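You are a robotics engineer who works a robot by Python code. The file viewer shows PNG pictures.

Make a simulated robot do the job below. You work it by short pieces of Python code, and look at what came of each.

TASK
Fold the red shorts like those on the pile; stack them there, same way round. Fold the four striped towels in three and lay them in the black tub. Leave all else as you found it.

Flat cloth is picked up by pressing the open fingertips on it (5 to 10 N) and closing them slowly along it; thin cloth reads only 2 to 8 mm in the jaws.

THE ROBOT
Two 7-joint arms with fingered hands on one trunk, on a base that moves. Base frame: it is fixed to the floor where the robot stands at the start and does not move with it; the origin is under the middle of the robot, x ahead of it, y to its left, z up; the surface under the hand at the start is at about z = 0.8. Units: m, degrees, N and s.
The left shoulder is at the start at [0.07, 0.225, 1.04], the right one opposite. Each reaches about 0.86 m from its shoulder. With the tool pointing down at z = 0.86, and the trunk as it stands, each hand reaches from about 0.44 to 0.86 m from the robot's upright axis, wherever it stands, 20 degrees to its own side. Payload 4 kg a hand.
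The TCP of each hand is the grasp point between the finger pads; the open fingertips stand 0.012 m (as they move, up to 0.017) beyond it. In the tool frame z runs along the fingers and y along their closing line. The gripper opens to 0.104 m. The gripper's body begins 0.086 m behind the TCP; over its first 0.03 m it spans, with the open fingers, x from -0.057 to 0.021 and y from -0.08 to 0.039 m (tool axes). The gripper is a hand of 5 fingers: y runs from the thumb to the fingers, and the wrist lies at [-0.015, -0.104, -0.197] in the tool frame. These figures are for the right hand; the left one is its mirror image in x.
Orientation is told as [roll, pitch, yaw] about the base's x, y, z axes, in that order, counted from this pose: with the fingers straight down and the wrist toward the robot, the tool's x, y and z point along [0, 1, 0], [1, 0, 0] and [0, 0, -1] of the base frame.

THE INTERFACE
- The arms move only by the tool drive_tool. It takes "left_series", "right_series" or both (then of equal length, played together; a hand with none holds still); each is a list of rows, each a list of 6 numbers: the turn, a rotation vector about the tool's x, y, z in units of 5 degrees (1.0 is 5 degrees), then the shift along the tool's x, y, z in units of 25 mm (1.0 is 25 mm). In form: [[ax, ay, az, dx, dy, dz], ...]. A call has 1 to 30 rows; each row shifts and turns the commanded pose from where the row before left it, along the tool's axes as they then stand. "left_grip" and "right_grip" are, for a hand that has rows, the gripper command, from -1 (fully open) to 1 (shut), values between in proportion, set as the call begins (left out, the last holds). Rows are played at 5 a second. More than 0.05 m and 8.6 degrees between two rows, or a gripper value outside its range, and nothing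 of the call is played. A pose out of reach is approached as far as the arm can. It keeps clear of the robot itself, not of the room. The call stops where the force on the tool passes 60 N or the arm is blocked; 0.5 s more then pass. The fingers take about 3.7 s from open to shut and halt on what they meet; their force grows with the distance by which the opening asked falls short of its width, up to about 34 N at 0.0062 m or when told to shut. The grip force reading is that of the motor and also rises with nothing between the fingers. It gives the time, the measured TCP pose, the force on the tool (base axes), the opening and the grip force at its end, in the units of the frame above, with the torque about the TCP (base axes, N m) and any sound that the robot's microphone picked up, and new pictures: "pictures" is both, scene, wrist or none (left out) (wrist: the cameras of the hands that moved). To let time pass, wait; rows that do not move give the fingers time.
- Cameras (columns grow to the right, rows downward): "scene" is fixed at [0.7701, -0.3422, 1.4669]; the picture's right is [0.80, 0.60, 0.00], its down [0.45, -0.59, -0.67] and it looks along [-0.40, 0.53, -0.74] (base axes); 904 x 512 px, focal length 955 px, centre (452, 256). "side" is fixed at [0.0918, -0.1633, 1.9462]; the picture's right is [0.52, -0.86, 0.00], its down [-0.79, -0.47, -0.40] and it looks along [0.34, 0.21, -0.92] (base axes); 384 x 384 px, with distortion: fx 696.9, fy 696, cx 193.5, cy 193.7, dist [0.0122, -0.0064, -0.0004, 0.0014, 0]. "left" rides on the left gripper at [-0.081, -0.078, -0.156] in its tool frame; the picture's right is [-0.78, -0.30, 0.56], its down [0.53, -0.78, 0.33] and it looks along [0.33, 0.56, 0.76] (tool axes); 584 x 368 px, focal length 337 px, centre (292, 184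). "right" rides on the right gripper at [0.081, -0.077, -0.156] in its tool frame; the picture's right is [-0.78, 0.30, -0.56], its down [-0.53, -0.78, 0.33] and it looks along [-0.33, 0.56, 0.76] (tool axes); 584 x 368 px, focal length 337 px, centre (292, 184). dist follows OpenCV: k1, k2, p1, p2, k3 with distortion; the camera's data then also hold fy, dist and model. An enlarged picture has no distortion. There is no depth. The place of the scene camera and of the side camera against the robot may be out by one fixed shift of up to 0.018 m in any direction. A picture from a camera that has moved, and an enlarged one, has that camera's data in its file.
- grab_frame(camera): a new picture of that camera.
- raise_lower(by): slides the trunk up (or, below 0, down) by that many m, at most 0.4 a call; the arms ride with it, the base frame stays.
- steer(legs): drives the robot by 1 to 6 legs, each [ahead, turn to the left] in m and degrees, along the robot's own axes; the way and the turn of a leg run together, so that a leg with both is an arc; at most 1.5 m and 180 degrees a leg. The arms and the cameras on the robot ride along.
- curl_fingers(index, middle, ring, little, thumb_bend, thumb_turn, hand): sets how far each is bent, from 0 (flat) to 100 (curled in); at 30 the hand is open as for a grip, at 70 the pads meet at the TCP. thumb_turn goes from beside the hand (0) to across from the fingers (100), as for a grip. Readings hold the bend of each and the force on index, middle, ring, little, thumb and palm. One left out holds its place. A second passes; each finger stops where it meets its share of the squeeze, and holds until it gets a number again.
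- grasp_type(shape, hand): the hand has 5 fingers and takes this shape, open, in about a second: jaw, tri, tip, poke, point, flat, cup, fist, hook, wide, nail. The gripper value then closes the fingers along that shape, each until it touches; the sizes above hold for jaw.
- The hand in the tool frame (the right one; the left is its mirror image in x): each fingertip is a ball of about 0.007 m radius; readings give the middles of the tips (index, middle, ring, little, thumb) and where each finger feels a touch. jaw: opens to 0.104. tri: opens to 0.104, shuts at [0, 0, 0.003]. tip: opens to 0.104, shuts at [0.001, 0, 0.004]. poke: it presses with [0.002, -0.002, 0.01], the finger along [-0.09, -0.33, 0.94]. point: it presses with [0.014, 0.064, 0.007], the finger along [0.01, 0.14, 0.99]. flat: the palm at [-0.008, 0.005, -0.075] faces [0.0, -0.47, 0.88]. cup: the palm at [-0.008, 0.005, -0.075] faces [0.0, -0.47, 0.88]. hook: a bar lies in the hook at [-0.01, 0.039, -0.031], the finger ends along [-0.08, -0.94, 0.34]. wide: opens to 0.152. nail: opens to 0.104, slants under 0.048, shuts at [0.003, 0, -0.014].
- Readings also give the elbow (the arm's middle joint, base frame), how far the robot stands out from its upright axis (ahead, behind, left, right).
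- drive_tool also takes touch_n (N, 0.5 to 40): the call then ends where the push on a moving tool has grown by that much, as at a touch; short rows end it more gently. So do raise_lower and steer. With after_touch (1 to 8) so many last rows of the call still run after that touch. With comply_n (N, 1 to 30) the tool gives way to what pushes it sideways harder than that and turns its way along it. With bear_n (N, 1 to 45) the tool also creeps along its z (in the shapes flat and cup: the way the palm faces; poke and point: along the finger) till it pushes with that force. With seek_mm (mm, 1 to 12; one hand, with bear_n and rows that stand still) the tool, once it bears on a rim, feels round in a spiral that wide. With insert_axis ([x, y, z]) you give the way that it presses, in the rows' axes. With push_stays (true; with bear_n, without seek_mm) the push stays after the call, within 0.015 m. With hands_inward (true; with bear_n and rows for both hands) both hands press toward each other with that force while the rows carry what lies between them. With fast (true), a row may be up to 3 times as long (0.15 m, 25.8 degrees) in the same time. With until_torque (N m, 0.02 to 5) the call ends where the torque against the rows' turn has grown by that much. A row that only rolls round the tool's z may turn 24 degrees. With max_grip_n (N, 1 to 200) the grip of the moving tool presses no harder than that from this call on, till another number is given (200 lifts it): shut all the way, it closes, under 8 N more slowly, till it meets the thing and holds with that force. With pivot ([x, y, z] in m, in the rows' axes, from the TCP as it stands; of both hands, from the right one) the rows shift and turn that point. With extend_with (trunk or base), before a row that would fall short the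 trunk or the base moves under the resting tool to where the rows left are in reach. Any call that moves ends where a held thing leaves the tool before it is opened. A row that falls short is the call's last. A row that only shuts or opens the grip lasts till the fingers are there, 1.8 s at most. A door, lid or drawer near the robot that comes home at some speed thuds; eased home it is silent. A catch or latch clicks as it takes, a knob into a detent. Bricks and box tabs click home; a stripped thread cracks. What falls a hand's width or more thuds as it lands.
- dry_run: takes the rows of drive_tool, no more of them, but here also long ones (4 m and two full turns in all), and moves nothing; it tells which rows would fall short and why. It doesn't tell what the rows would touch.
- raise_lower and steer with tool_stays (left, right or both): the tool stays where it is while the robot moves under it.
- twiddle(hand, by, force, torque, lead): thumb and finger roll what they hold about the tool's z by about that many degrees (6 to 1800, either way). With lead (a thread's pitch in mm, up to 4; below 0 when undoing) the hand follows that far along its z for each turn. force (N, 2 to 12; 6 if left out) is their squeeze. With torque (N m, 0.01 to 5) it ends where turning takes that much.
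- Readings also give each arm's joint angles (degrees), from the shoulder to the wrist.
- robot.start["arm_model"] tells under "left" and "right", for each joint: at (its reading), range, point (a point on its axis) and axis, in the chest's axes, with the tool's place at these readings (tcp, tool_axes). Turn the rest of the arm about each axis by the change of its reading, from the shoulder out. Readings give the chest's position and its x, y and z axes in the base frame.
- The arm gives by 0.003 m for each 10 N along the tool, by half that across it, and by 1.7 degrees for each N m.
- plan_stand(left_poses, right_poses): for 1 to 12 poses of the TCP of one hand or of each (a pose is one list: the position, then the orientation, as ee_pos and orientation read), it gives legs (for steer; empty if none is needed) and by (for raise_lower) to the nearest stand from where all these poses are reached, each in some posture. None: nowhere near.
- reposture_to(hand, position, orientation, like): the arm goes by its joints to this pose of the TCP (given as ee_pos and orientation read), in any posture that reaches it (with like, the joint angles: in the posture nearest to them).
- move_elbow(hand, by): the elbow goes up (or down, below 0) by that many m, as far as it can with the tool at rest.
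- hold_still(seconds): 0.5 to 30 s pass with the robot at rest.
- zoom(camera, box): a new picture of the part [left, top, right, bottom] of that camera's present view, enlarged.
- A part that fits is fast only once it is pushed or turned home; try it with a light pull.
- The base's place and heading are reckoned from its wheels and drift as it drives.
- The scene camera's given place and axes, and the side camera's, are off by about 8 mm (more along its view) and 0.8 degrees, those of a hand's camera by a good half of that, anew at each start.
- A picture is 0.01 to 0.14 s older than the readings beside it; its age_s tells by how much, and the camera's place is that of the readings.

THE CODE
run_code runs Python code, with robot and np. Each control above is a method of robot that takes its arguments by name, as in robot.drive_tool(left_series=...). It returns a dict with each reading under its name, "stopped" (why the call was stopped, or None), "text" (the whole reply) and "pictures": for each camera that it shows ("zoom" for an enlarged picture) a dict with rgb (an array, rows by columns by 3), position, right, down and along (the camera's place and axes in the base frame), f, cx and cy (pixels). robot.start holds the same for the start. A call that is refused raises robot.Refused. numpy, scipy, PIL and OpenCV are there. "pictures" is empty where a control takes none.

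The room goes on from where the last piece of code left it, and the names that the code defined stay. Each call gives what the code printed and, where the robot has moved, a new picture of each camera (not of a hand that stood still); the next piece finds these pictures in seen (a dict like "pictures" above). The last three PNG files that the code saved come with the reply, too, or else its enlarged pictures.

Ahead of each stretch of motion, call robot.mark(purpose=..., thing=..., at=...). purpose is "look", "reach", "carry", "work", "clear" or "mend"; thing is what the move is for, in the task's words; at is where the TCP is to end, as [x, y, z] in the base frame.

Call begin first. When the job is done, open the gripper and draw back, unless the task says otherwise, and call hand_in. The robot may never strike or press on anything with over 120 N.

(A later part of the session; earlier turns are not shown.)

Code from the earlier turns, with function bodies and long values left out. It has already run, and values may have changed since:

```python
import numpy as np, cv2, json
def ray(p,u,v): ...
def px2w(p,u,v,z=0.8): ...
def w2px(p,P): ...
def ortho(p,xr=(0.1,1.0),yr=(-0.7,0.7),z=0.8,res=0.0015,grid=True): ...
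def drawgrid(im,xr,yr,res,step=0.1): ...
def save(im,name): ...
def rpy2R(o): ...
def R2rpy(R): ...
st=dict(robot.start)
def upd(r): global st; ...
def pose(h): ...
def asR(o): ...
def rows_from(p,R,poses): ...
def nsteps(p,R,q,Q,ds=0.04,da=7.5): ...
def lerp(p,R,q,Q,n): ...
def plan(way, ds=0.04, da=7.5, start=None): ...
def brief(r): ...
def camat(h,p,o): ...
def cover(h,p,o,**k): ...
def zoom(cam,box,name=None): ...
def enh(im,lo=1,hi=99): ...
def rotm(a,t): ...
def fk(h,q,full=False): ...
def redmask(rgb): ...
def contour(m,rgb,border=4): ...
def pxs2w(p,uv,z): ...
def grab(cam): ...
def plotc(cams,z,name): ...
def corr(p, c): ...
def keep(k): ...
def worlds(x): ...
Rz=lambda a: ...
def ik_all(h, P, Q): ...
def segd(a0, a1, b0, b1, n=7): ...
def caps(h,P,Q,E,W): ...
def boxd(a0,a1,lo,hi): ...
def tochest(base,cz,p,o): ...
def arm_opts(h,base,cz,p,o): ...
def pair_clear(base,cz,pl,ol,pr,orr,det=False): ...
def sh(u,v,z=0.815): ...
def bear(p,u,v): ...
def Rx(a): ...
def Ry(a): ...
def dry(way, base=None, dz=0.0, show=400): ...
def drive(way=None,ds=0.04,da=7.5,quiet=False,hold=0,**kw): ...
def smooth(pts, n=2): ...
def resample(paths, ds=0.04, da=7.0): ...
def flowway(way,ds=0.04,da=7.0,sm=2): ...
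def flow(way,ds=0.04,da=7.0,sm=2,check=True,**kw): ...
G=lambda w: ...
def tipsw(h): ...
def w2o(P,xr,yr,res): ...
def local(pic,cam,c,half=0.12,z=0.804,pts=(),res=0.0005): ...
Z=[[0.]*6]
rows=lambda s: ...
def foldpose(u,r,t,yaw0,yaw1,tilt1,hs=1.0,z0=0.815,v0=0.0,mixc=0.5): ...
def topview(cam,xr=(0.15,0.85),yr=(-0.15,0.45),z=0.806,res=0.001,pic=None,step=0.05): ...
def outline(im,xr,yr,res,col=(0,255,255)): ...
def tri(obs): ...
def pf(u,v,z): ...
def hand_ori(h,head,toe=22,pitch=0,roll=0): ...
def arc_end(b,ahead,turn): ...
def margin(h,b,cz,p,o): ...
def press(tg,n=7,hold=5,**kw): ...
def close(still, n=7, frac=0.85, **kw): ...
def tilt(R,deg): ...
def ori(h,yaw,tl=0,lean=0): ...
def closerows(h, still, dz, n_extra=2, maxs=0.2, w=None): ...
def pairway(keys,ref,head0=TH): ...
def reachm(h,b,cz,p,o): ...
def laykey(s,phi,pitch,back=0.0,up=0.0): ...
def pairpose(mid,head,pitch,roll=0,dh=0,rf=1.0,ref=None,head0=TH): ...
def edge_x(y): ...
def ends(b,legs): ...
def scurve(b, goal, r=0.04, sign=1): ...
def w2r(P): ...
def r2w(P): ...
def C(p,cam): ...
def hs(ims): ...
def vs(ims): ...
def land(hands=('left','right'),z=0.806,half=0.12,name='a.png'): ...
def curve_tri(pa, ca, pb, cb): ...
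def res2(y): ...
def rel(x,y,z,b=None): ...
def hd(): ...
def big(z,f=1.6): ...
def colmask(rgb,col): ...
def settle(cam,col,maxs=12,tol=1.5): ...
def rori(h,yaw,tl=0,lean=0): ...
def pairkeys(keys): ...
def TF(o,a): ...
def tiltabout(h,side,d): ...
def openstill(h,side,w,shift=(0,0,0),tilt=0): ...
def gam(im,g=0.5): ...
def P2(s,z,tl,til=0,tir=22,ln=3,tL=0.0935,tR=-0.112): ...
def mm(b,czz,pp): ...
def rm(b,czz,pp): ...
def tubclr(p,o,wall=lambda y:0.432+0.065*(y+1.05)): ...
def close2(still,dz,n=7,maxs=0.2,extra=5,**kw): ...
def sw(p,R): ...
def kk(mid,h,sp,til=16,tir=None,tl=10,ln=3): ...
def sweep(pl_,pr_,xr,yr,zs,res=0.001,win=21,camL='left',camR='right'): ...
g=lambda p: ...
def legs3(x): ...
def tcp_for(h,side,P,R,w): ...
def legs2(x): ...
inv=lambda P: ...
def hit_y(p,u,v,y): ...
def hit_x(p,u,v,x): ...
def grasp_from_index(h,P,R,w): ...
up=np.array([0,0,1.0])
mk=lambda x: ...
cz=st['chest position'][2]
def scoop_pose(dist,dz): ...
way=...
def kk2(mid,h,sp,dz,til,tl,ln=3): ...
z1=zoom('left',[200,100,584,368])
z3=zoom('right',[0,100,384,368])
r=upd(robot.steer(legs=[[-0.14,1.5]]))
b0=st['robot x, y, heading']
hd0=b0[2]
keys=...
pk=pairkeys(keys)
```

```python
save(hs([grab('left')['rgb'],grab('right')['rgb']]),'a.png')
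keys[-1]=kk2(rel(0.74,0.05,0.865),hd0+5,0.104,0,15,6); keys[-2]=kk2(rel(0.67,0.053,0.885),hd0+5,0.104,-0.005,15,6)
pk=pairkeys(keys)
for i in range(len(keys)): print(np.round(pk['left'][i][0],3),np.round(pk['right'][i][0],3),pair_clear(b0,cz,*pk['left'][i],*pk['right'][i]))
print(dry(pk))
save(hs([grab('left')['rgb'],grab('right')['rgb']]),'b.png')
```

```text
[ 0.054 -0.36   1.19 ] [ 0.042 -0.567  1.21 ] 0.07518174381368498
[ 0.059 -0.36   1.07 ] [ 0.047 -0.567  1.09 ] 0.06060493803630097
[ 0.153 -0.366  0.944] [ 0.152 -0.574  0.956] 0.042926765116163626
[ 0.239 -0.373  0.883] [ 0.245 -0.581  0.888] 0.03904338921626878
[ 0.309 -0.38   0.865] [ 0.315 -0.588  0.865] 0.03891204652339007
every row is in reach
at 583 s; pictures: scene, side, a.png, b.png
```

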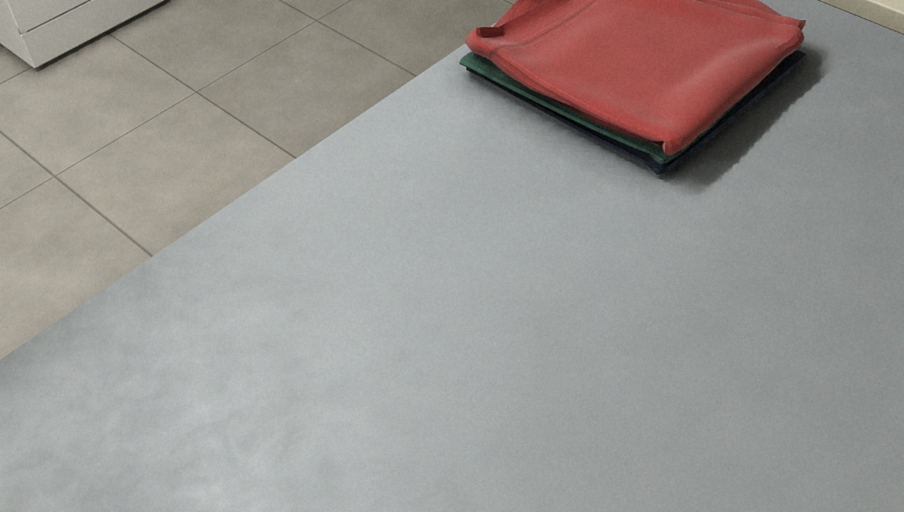

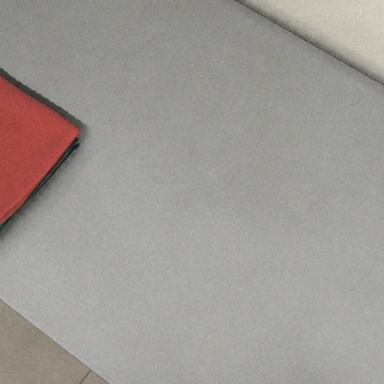

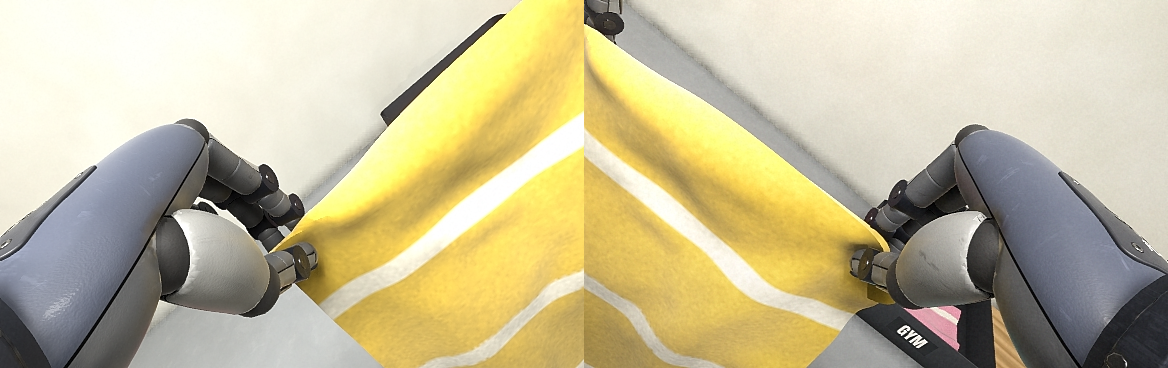

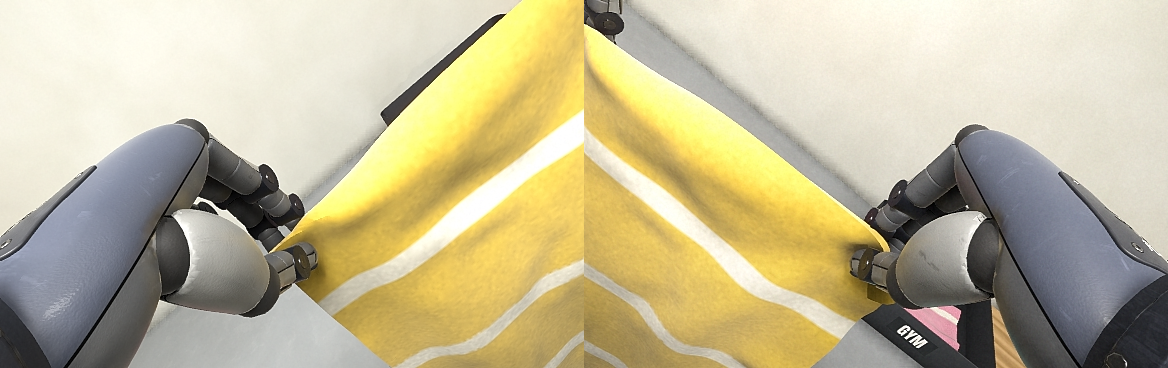

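```python
robot.mark(purpose='work',thing='yellow striped towel, draw it flat onto the table',at=[0.58,-0.39,0.86])
r=flow(pk,ds=0.03)
save(hs([topview(h,(0.08,0.42),(-0.66,-0.3),z=0.81,res=0.0008) for h in ('left','right')]),'a.png')
```

```text
stopped: None t 588.4
  left [0.3058, -0.3805, 0.8671] [-2.9, 5.8, -13.4] F [1.4, 0.1, -0.3] w 0.0002 gf 14.9 ff [0.0, 0.1, 0.0, 0.1, 0.0, 0.0] q [67.7, 19.1, -58.7, 53.7, 51.9, -64.7, 19.6] elb [-0.045, -0.194, 1.055]
  right [0.3134, -0.5879, 0.8675] [2.9, 5.9, 16.6] F [0.6, 0.4, -1.8] w 0.0 gf 14.6 ff [0.0, 0.0, 0.0, 0.0, 0.1, 0.1] q [77.6, 4.3, -76.0, 32.0, 70.9, -55.1, 8.6] elb [-0.051, -0.742, 1.099]
  chest [-0.4307, -0.4889, 1.1658] base [-0.43, -0.4901, -3.5]
at 589 s; pictures: scene, right, left, side, a.png
```

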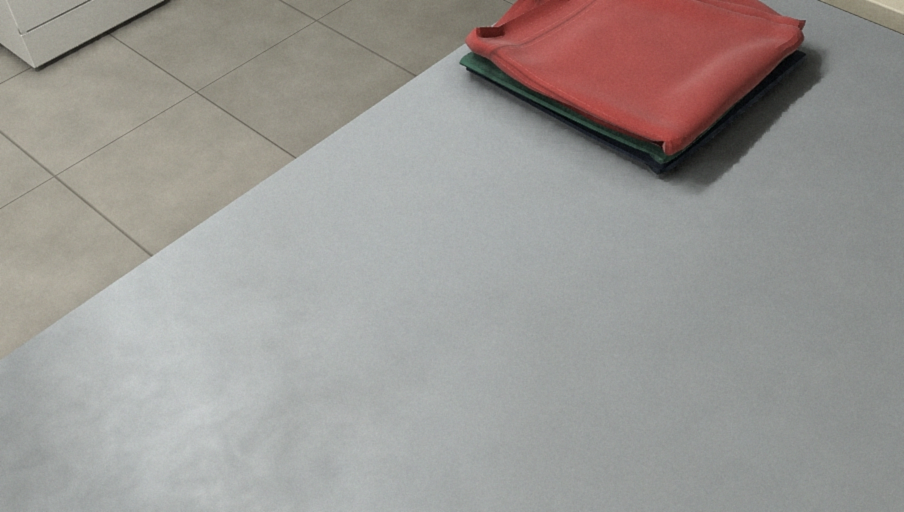

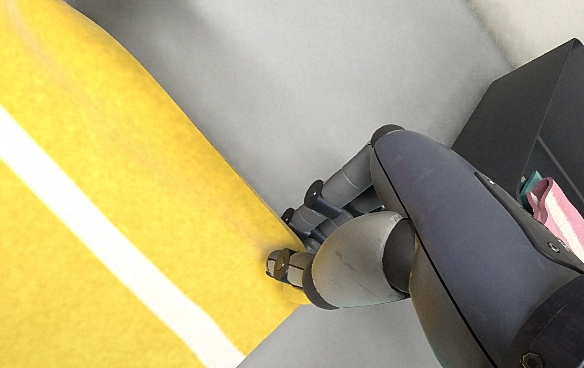

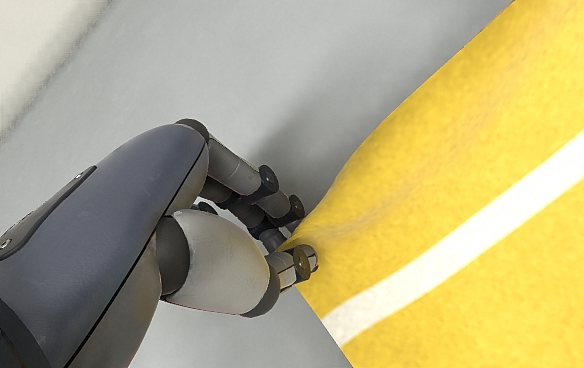

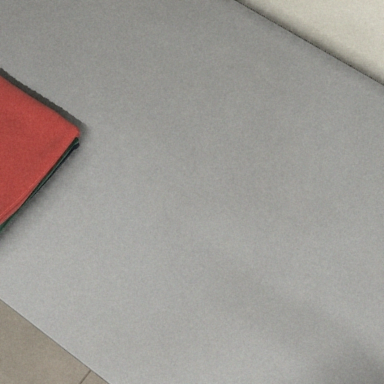

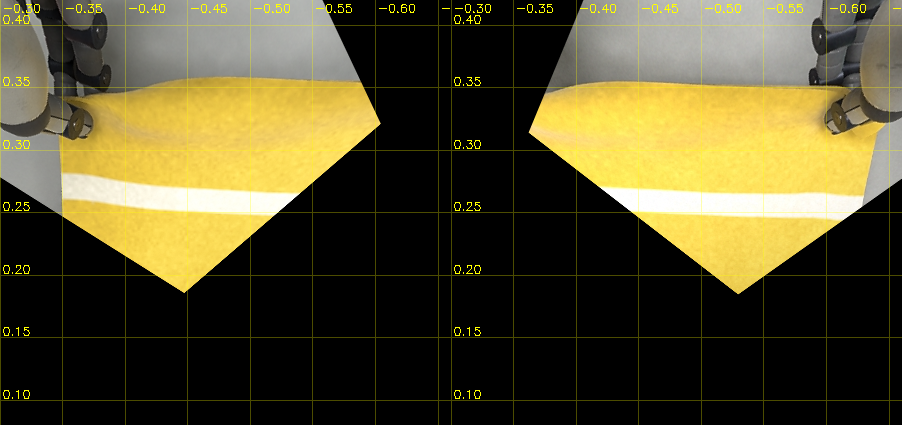

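```python
z3=zoom('right',[420,20,584,260]); save(cv2.resize(gam(z3['rgb']),None,fx=1.6,fy=1.6),'a.png')
B=C(z3,'right'); PR=C(grab('right'),'right')
print('rim far-left corner',np.round(px2w(PR,575,40,0.91),3),'rim',np.round(px2w(PR,520,170,0.91),3),np.round(px2w(PR,545,110,0.91),3),'base',np.round(px2w(PR,492,84,0.8),3),np.round(px2w(PR,455,145,0.8),3))
```

```text
rim far-left corner [ 0.765 -0.701  0.91 ] rim [ 0.48  -0.684  0.91 ] [ 0.579 -0.689  0.91 ] base [ 0.777 -0.704  0.8  ] [ 0.605 -0.698  0.8  ]
at 591 s; pictures: a.png
```

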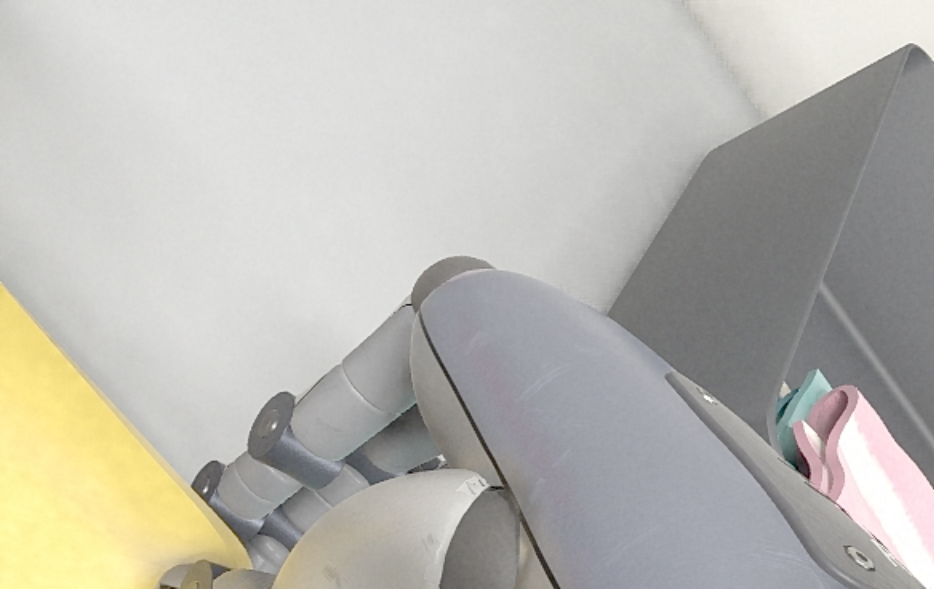

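```python
r=upd(robot.steer(legs=[[0.275,2.0]])); brief(r); b0=st['robot x, y, heading']; hd0=b0[2]
pl=grab('left'); pr=grab('right')
save(hs([topview(h,(0.35,0.70),(-0.66,-0.3),z=0.83,res=0.0008,pic=p) for h,p in (('left',pl),('right',pr))]),'a.png')
```

```text
stopped: None t 593.3
  left [0.5777, -0.3663, 0.8669] [-2.9, 5.8, -11.4] F [0.5, -0.9, 1.7] w 0.0002 gf 15.2 ff [0.1, 0.1, 0.0, 0.0, 0.0, 0.1] q [67.7, 19.0, -58.7, 53.6, 51.9, -64.7, 19.6] elb [0.22, -0.192, 1.055]
  right [0.5925, -0.5739, 0.8675] [2.9, 5.9, 18.6] F [1.1, -0.7, -2.0] w 0.0 gf 14.7 ff [0.0, 0.1, 0.0, 0.0, 0.0, 0.0] q [77.5, 4.5, -76.0, 32.3, 70.8, -55.1, 8.7] elb [0.234, -0.741, 1.099]
  chest [-0.1545, -0.5006, 1.1658] base [-0.155, -0.4978, -1.3]
at 593 s; pictures: scene, right, left, side, a.png
```

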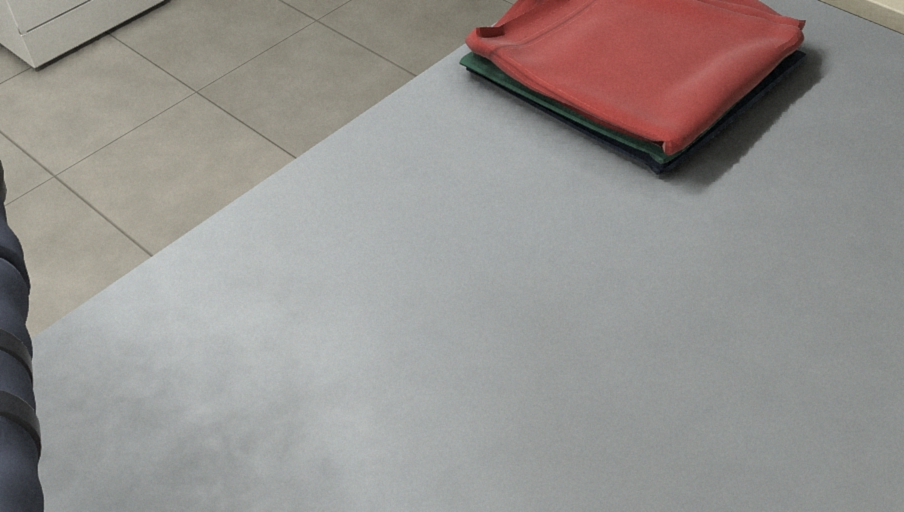

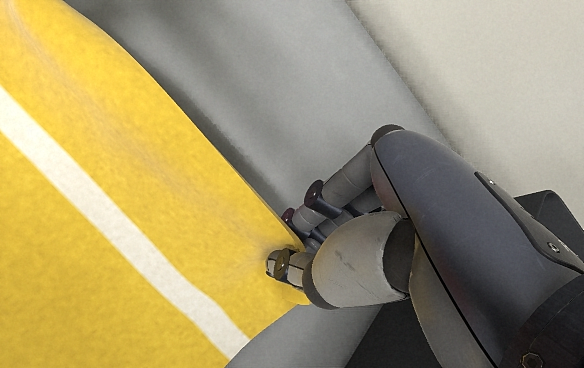

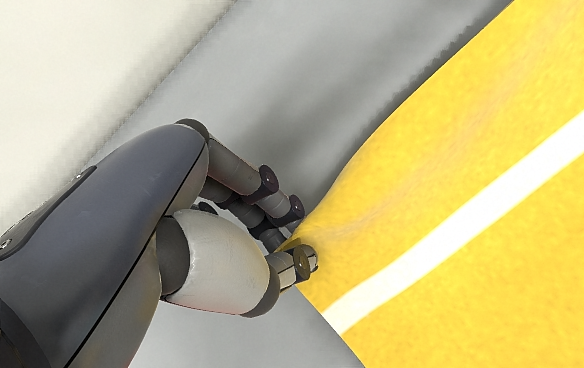

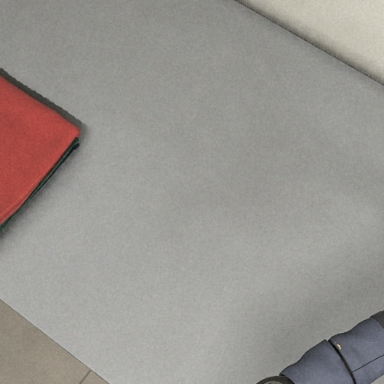

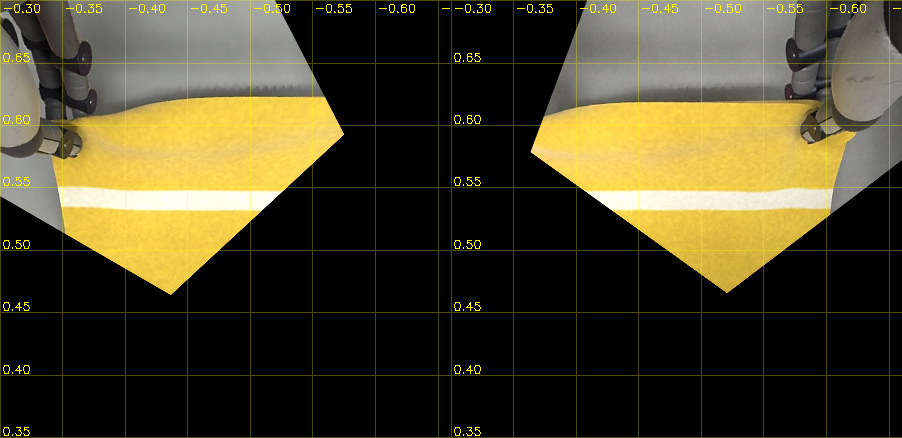

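```python
TY=TF((0.215,-0.470),-0.7); sp=0.104; hp=4.0
keys=[kk2(TY(0.345,0,0.895),hp,sp,-0.004,15,2),kk2(TY(0.305,0,0.922),hp-2,sp,-0.012,14,-6)]
pk=pairkeys(keys)
for i in range(len(keys)): print(np.round(pk['left'][i][0],3),np.round(pk['right'][i][0],3),pair_clear(b0,cz,*pk['left'][i],*pk['right'][i]))
robot.mark(purpose='work',thing='yellow striped towel, first fold',at=[float(x) for x in TY(0.19,0.104,0.825)])
r=flow(pk,ds=0.025)
pl=grab('left'); pr=grab('right')
save(hs([topview(h,(0.30,0.65),(-0.66,-0.3),z=0.804,res=0.0008,pic=p) for h,p in (('left',pl),('right',pr))]),'a.png')
```

```text
[ 0.553 -0.37   0.893] [ 0.567 -0.578  0.897] 0.04495699248000448
[ 0.516 -0.37   0.916] [ 0.524 -0.578  0.928] 0.05305309046450345
stopped: None t 594.9
  left [0.5164, -0.3702, 0.9156] [-2.9, -5.9, -12.0] F [0.3, -1.1, 1.6] w 0.0002 gf 14.6 ff [0.0, 0.0, 0.0, 0.0, 0.0, 0.0] q [60.4, 33.5, -56.7, 88.6, 42.3, -66.8, 36.7] elb [0.177, -0.115, 1.034]
  right [0.5234, -0.5776, 0.9282] [3.1, -6.2, 15.8] F [1.1, 1.0, -1.5] w 0.0 gf 14.8 ff [0.0, 0.1, 0.0, 0.1, 0.1, 0.0] q [77.0, 27.3, -79.4, 81.7, 52.1, -57.1, 44.0] elb [0.203, -0.868, 1.101]
  chest [-0.1544, -0.5006, 1.165] base [-0.155, -0.4978, -1.4]
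at 595 s; pictures: scene, right, left, side, a.png
```

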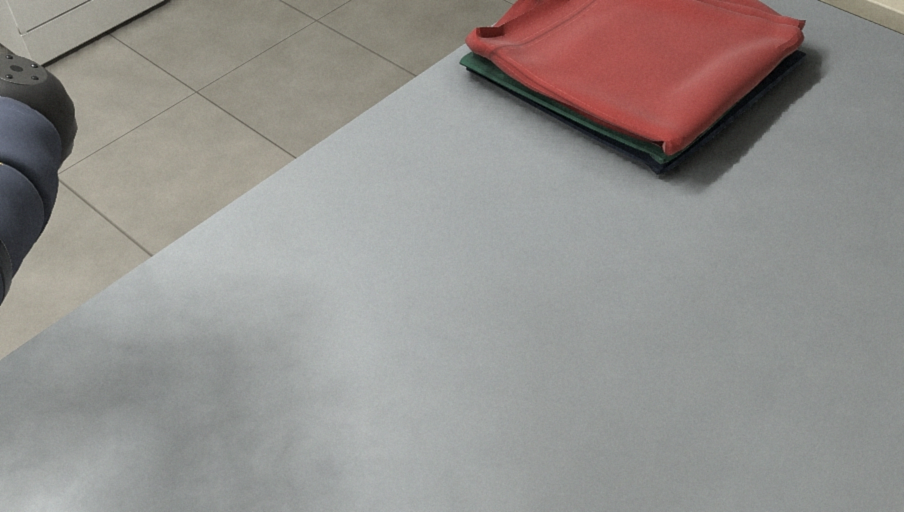

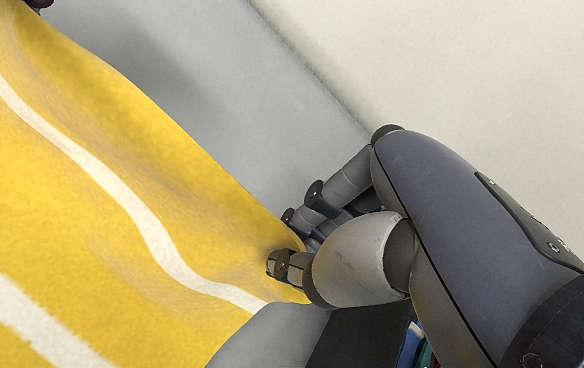

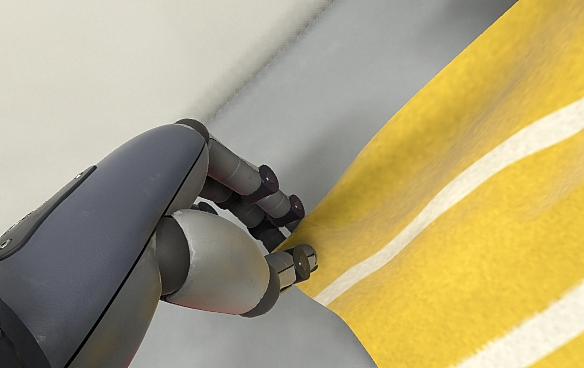

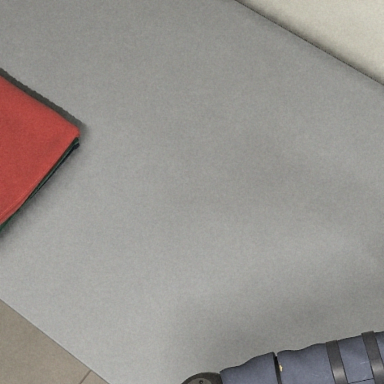

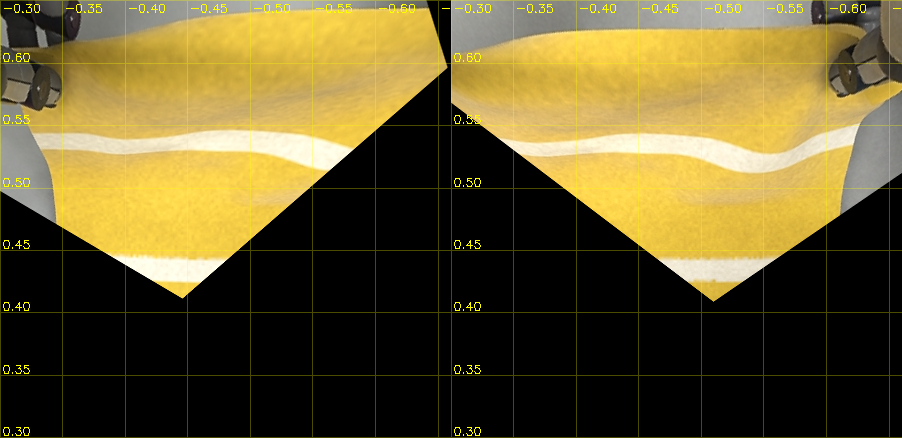

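```python
TY=TF((0.212,-0.474),-0.6)
keys=[kk2(TY(0.262,0,0.893),-1.5,sp,-0.013,14,-14),kk2(TY(0.215,0,0.852),-4,sp,-0.006,13,-20),kk2(TY(0.183,0,0.827),-5.3,sp,0,13,-23)]
pk=pairkeys(keys)
for i in range(len(keys)): print(np.round(pk['left'][i][0],3),np.round(pk['right'][i][0],3),pair_clear(b0,cz,*pk['left'][i],*pk['right'][i]))
r=flow(pk,ds=0.02)
pl=grab('left'); pr=grab('right')
save(hs([topview(h,(0.25,0.60),(-0.66,-0.3),z=0.81,res=0.0008,pic=p) for h,p in (('left',pl),('right',pr))]),'a.png')
z1=zoom('left',[200,100,584,368]); z3=zoom('right',[0,100,384,368])
save(hs([big(z1,1.3),big(z3,1.3)]),'b.png')
```

```text
[ 0.477 -0.373  0.887] [ 0.471 -0.581  0.9  ] 0.06282174260740843
[ 0.434 -0.373  0.849] [ 0.42  -0.58   0.855] 0.06392438714512717
[ 0.405 -0.372  0.827] [ 0.385 -0.579  0.827] 0.06660570964538348
stopped: None t 597.4
  left [0.4051, -0.3724, 0.8267] [-3.2, -23.1, -18.1] F [0.5, -1.4, -1.0] w 0.0004 gf 14.9 ff [0.1, 0.0, 0.1, 0.0, 0.0, 0.0] q [30.7, 47.1, -54.7, 113.7, 8.8, -45.2, 54.6] elb [0.057, -0.05, 0.968]
  right [0.3859, -0.58, 0.8271] [2.8, -22.8, 8.0] F [-0.4, 3.3, 0.5] w 0.0 gf 15.2 ff [0.0, 0.0, 0.0, 0.0, 0.0, 0.0] q [51.2, 38.4, -83.1, 114.8, -3.2, -65.8, 82.3] elb [0.119, -0.921, 0.997]
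  chest [-0.1539, -0.5006, 1.1654] base [-0.155, -0.4978, -1.4]
at 597 s; pictures: scene, right, left, side, a.png, b.png
```

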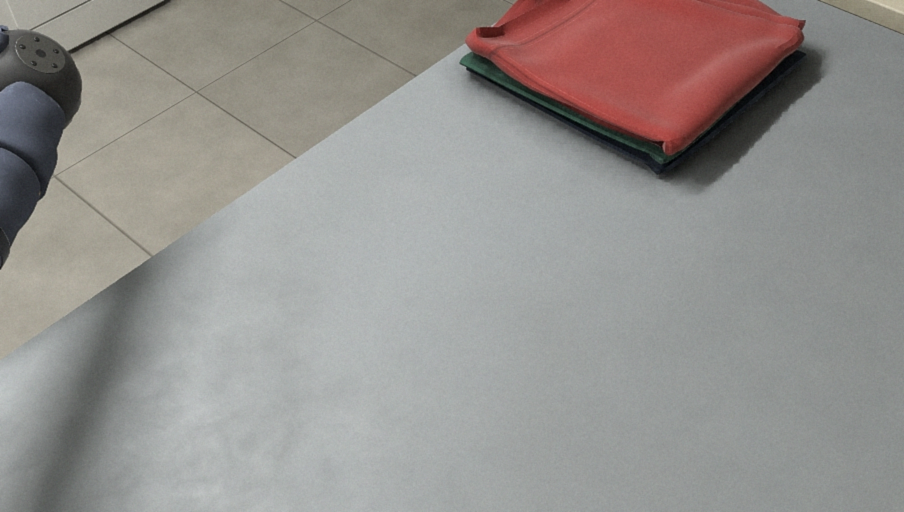

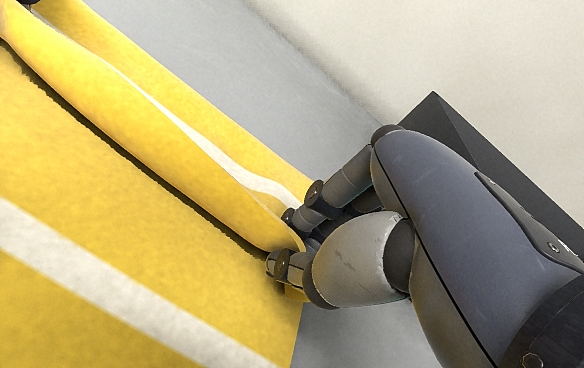

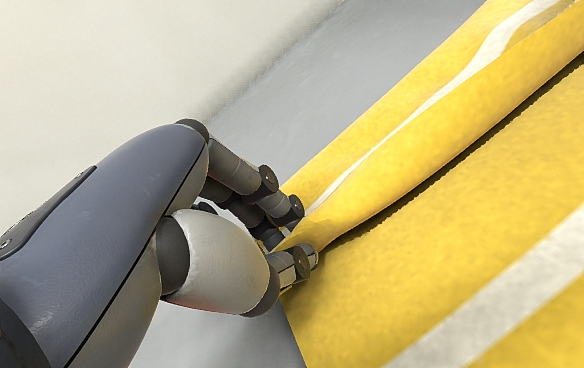

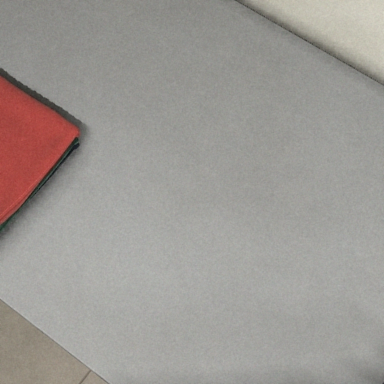

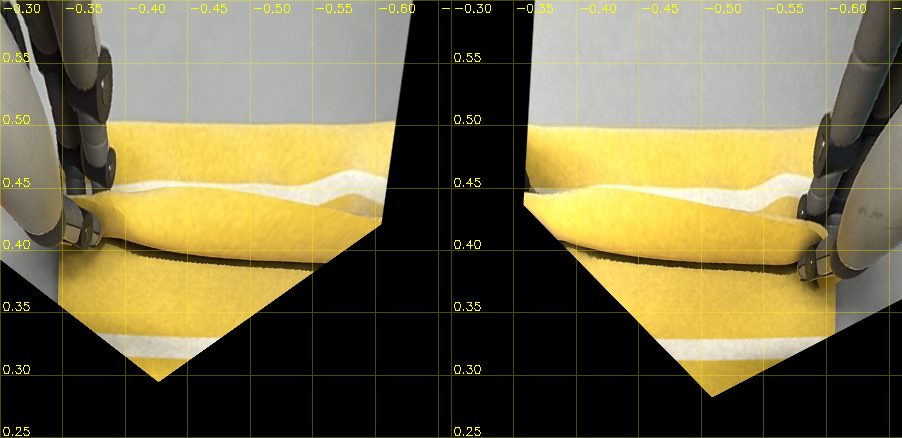

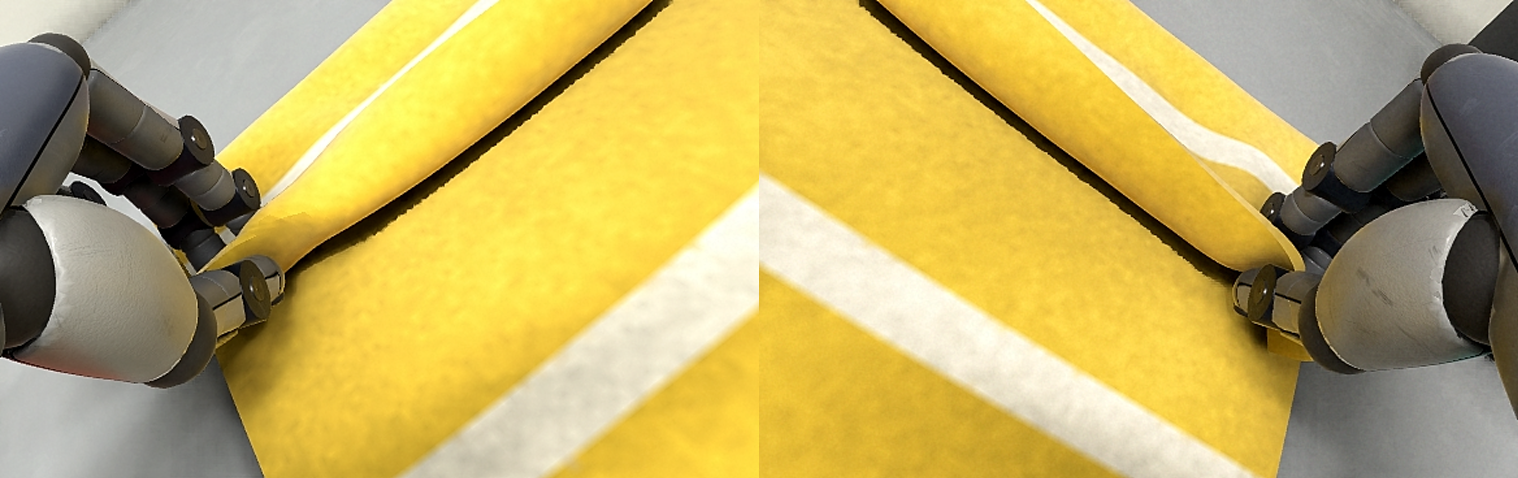

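```python
for h in ('left','right'): print(h,np.round(tipsw(h),3).tolist())
u=Rz(-1)@np.array([1,0,0])
way={'right':[openstill('right','fingers',0.02,-0.003*u+[0,0,0.001],4),openstill('right','fingers',0.045,-0.010*u+[0,0,0.0],13),openstill('right','fingers',0.05,-0.020*u+[0,0,0.0],16)],
     'left':[openstill('left','fingers',0.02,0.008*u+[0,0,0.003],5),openstill('left','fingers',0.045,0.020*u+[0,0,0.005],14),openstill('left','fingers',0.05,0.024*u+[0,0,0.005],17)]}
robot.mark(purpose='clear',thing='yellow striped towel',at=[float(x) for x in way['right'][-1][0]])
w=resample({h:[pose(h)]+way[h] for h in way},0.0045,7)
rs={h:Z*1+rows_from(*pose(h),w[h]) for h in w}
print(len(rs['left']),dry(way))
r=upd(robot.drive_tool(left_series=rs['left'],right_series=rs['right'],left_grip=G(0.05),right_grip=G(0.05),max_grip_n=200)); brief(r)
pl=grab('left'); pr=grab('right')
save(hs([topview(h,(0.25,0.60),(-0.66,-0.3),z=0.812,res=0.0008,pic=p) for h,p in (('left',pl),('right',pr))]),'a.png')
```

```text
left [[0.413, -0.382, 0.827], [0.417, -0.365, 0.825], [0.415, -0.346, 0.825], [0.417, -0.33, 0.836], [0.399, -0.374, 0.823]]
right [[0.389, -0.573, 0.825], [0.391, -0.591, 0.823], [0.391, -0.607, 0.825], [0.389, -0.622, 0.837], [0.379, -0.581, 0.82]]
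11 every row is in reach
stopped: None t 601.4
  left [0.4057, -0.3645, 0.8314] [-2.9, -6.2, -19.1] F [0.7, -1.7, 0.2] w 0.0507 gf 0.1 ff [0.1, 0.0, 0.0, 0.0, 0.1, 0.0] q [44.9, 45.9, -60.0, 109.1, 34.6, -58.7, 43.1] elb [0.104, -0.056, 1.001]
  right [0.3419, -0.5832, 0.8259] [2.6, -7.0, 8.8] F [0.8, 0.8, -1.4] w 0.05 gf 0.1 ff [0.0, 0.0, 0.0, 0.0, 0.0, 0.1] q [56.2, 39.0, -82.4, 118.8, 19.2, -73.0, 75.2] elb [0.132, -0.924, 1.018]
  chest [-0.1539, -0.5006, 1.1653] base [-0.155, -0.4978, -1.4]
at 601 s; pictures: scene, right, left, side, a.png
```

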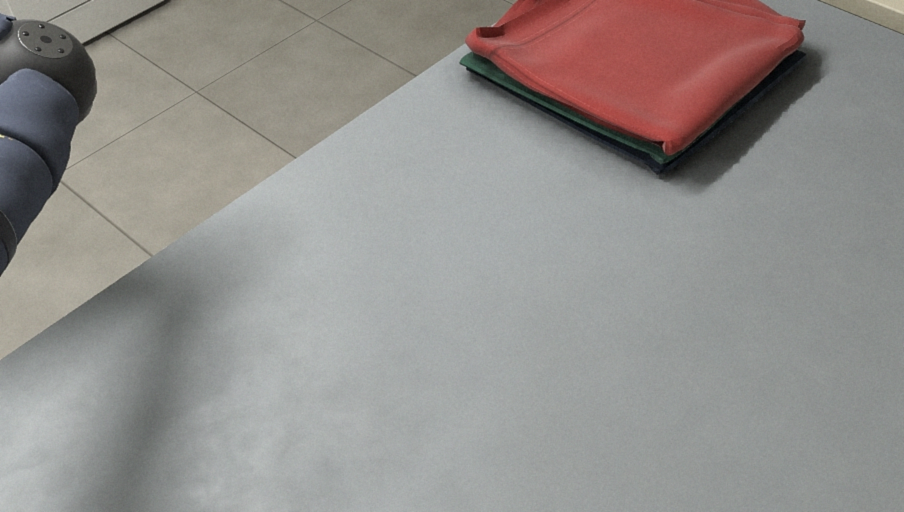

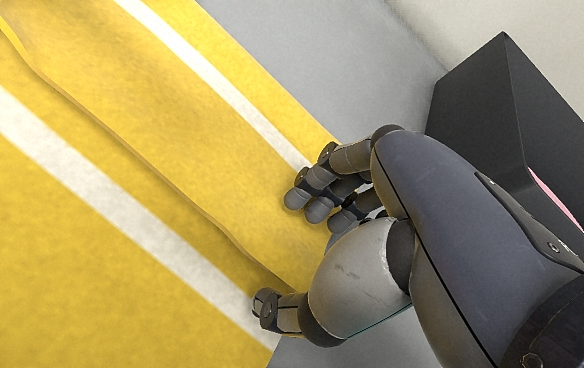

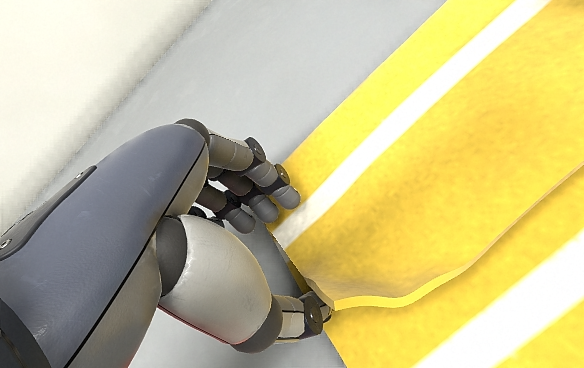

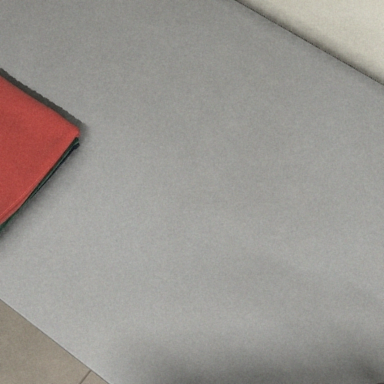

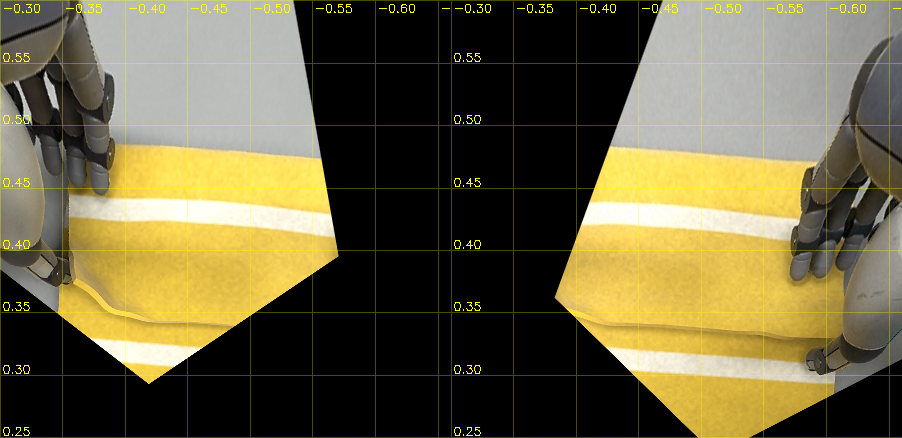

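```python
w_=0.05
OL=ori('left',-3-10,4,3); OR=ori('right',-4.5+13,4,3)
gl=grasp_from_index('left',(0.484+0.012,-0.401,0.808),OL,w_); gr=grasp_from_index('right',(0.470+0.012,-0.569,0.808),OR,w_)
print(gl,gr,pair_clear(b0,cz,gl,OL,gr,OR))
way={'left':[(pose('left')[0]+[-0.012,0.004,0.03],ori('left',-18,-5,3)),(gl+[-0.035,0.008,0.05],ori('left',-15,1,3)),(gl+0.032*up,OL)],
     'right':[(pose('right')[0]+[0.004,0,0.03],ori('right',9,-4,3)),(gr+[-0.05,0,0.045],ori('right',9,1,3)),(gr+0.032*up,OR)]}
robot.mark(purpose='reach',thing='yellow striped towel, fold edge',at=[float(x) for x in gl])
r=flow(way,ds=0.025)
land(z=0.81)
```

```text
[ 0.466 -0.388  0.813] [ 0.452 -0.58   0.813] 0.014562716084360466
stopped: None t 603.1
  left [0.466, -0.3883, 0.8454] [-2.9, 4.0, -13.1] F [-0.9, 0.1, 1.4] w 0.0505 gf 0.0 ff [0.1, 0.0, 0.1, 0.1, 0.0, 0.1] q [55.7, 32.0, -60.1, 89.7, 43.3, -70.5, 38.8] elb [0.169, -0.122, 1.011]
  right [0.4504, -0.5802, 0.8453] [3.0, 4.0, 8.4] F [-0.3, -0.6, -2.0] w 0.05 gf 0.0 ff [0.0, 0.1, 0.1, 0.0, 0.0, 0.0] q [66.4, 28.1, -77.3, 89.9, 44.8, -68.3, 55.2] elb [0.185, -0.872, 1.05]
  chest [-0.1545, -0.5006, 1.1657] base [-0.155, -0.4978, -1.4]
at 603 s; pictures: scene, right, left, side, a.png
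```

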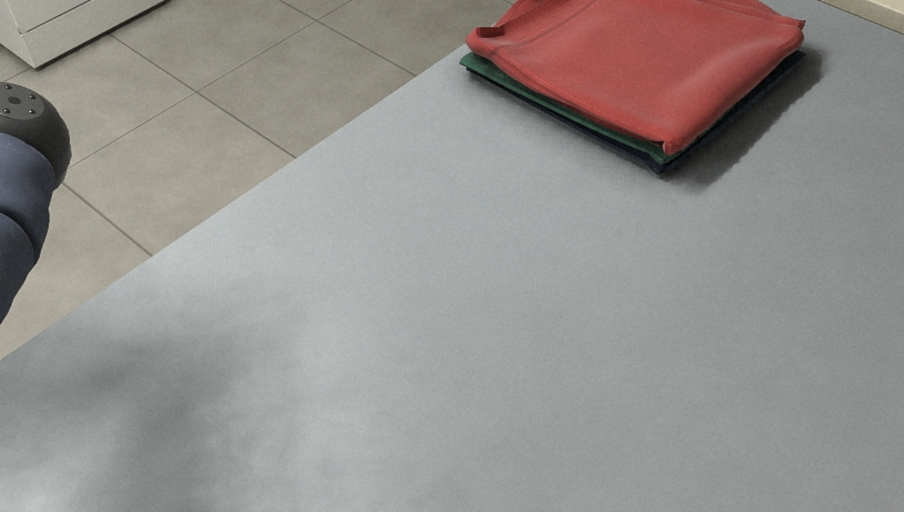

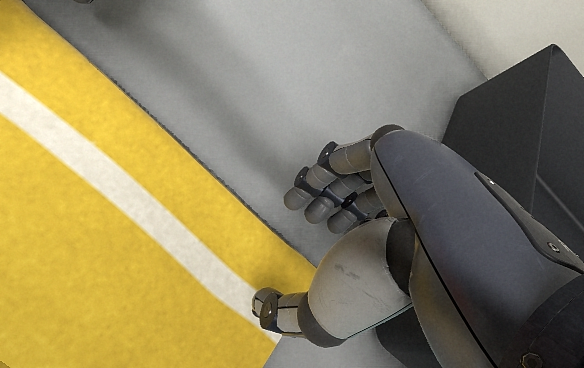

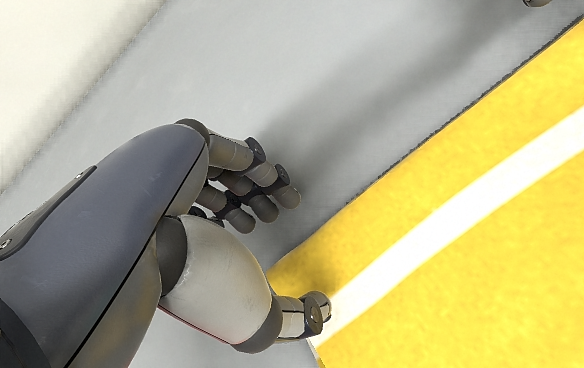

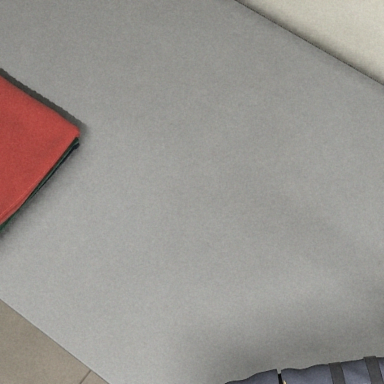

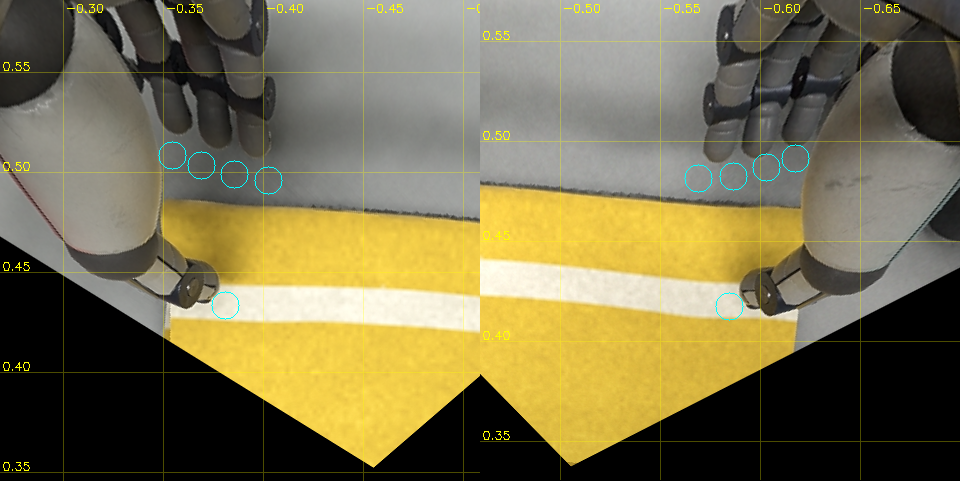

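```python
gl=gl+[-0.002,0.002,0.003]; gr=gr+[-0.003,-0.007,0.003]
print(pair_clear(b0,cz,gl,OL,gr,OR),pair_clear(b0,cz,gl+[-0.022,0.004,0],ori('left',-13,12.5,3),gr+[-0.022,-0.003,0],ori('right',8.5,12.5,3)))
r=press({'left':(gl,OL),'right':(gr,OR)},n=8,hold=6)
for h in ('left','right'): print(h,np.round(tipsw(h),4).tolist())
```

```text
0.023615235313101196 0.021219094346908496
stopped: None t 605.4
  left [0.4641, -0.3862, 0.8145] [-2.9, 4.0, -13.1] F [-0.6, 0.3, 3.9] w 0.0505 gf 0.0 ff [0.0, 0.1, 0.1, 0.1, 0.0, 0.0] q [52.9, 31.7, -60.8, 87.7, 41.3, -66.9, 38.5] elb [0.162, -0.124, 0.999]
  right [0.4492, -0.5854, 0.8139] [3.0, 3.6, 8.3] F [-0.2, 0.6, 7.6] w 0.0492 gf 0.1 ff [0.1, 3.8, 0.0, 0.0, 0.0, 0.0] q [63.1, 28.3, -77.8, 88.3, 41.6, -64.9, 55.4] elb [0.177, -0.872, 1.034]
  chest [-0.1554, -0.5004, 1.1657] base [-0.155, -0.4978, -1.3]
left [[0.4941, -0.4002, 0.8082], [0.4971, -0.383, 0.8075], [0.5014, -0.3667, 0.811], [0.5067, -0.352, 0.8219], [0.4318, -0.3786, 0.8143]]
right [[0.4801, -0.5745, 0.8082], [0.4818, -0.5919, 0.808], [0.4855, -0.6084, 0.8097], [0.4903, -0.6232, 0.8212], [0.4162, -0.5892, 0.8132]]
at 605 s; pictures: scene, right, left, side
```

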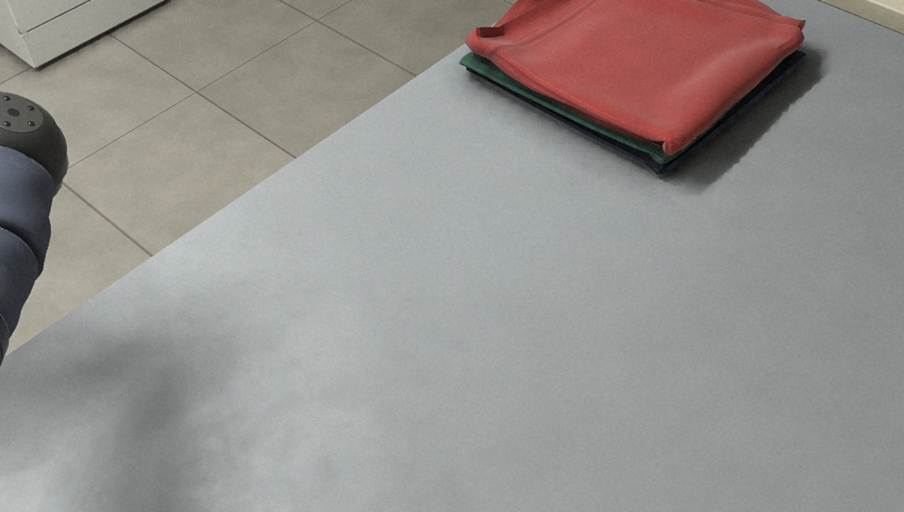

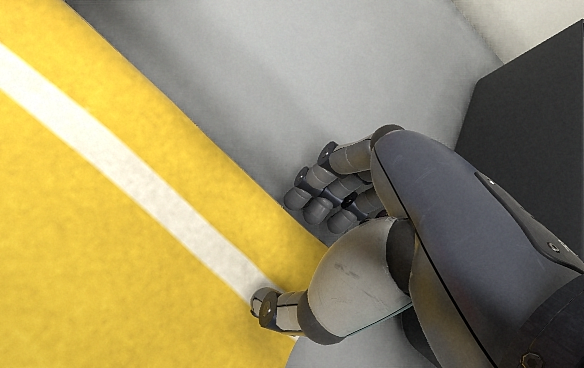

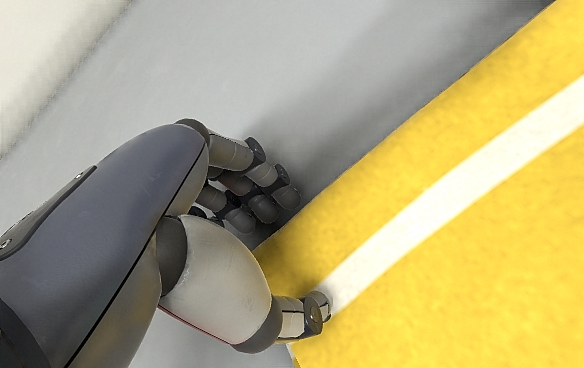

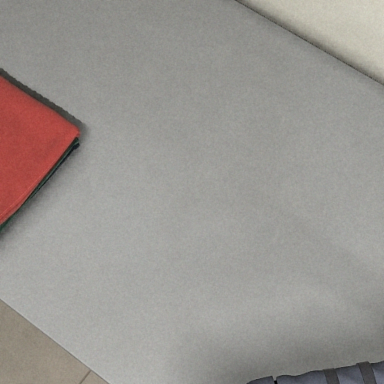

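```python
r=press({'left':tiltabout('left','thumb',0.3),'right':pose('right')},n=8,hold=3)
ffl=max(st['left_finger forces'][:3]); ffr=max(st['right_finger forces'][:3])
if ffl>1.2 and ffr>1.2:
    r=close2({'left':'thumb','right':'thumb'},0.0045,n=8,maxs=0.22,max_grip_n=18)
    a=zoom('left',[230,180,400,330]); b_=zoom('right',[190,180,360,330]); save(hs([a['rgb'],b_['rgb']]),'a.png')
for h in ('left','right'): print(h,np.round(tipsw(h),4).tolist())
```

```text
stopped: None t 606.7
  left [0.4646, -0.3862, 0.8145] [-3.2, 4.0, -13.1] F [0.4, 0.6, 9.0] w 0.05 gf 0.0 ff [0.0, 3.5, 0.1, 0.0, 0.0, 0.0] q [52.9, 31.6, -60.7, 87.4, 41.6, -66.6, 38.2] elb [0.161, -0.124, 0.999]
  right [0.4484, -0.585, 0.8135] [3.0, 3.6, 8.4] F [-0.3, 0.5, 7.6] w 0.05 gf 0.2 ff [0.0, 4.0, 0.0, 0.0, 0.1, 0.0] q [63.1, 28.3, -77.9, 88.3, 41.6, -64.8, 55.4] elb [0.177, -0.872, 1.034]
  chest [-0.1558, -0.5004, 1.1657] base [-0.155, -0.4978, -1.3]
stopped: None t 609.8
  left [0.4429, -0.3816, 0.8137] [-3.2, 12.9, -13.3] F [-0.2, -0.6, 8.1] w 0.0 gf 18.1 ff [0.0, 0.0, 0.0, 0.0, 0.0, 0.0] q [54.8, 30.6, -60.8, 85.5, 48.2, -74.5, 35.8] elb [0.169, -0.13, 1.005]
  right [0.4261, -0.5877, 0.8128] [3.2, 12.5, 9.1] F [-2.0, 1.1, 4.9] w 0.0 gf 18.0 ff [2.5, 0.0, 0.1, 0.0, 0.0, 0.0] q [64.3, 27.4, -77.1, 86.5, 50.9, -70.5, 50.8] elb [0.182, -0.868, 1.039]
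  chest [-0.1558, -0.5003, 1.1657] base [-0.1551, -0.4978, -1.3]
left [[0.4439, -0.3908, 0.8088], [0.4474, -0.3724, 0.808], [0.4493, -0.3548, 0.811], [0.4572, -0.3399, 0.8231], [0.4285, -0.3813, 0.8124]]
right [[0.4289, -0.581, 0.8069], [0.431, -0.5975, 0.8069], [0.431, -0.6146, 0.8111], [0.4374, -0.6303, 0.8215], [0.4112, -0.5905, 0.8122]]
at 610 s; pictures: scene, right, left, side, a.png
```

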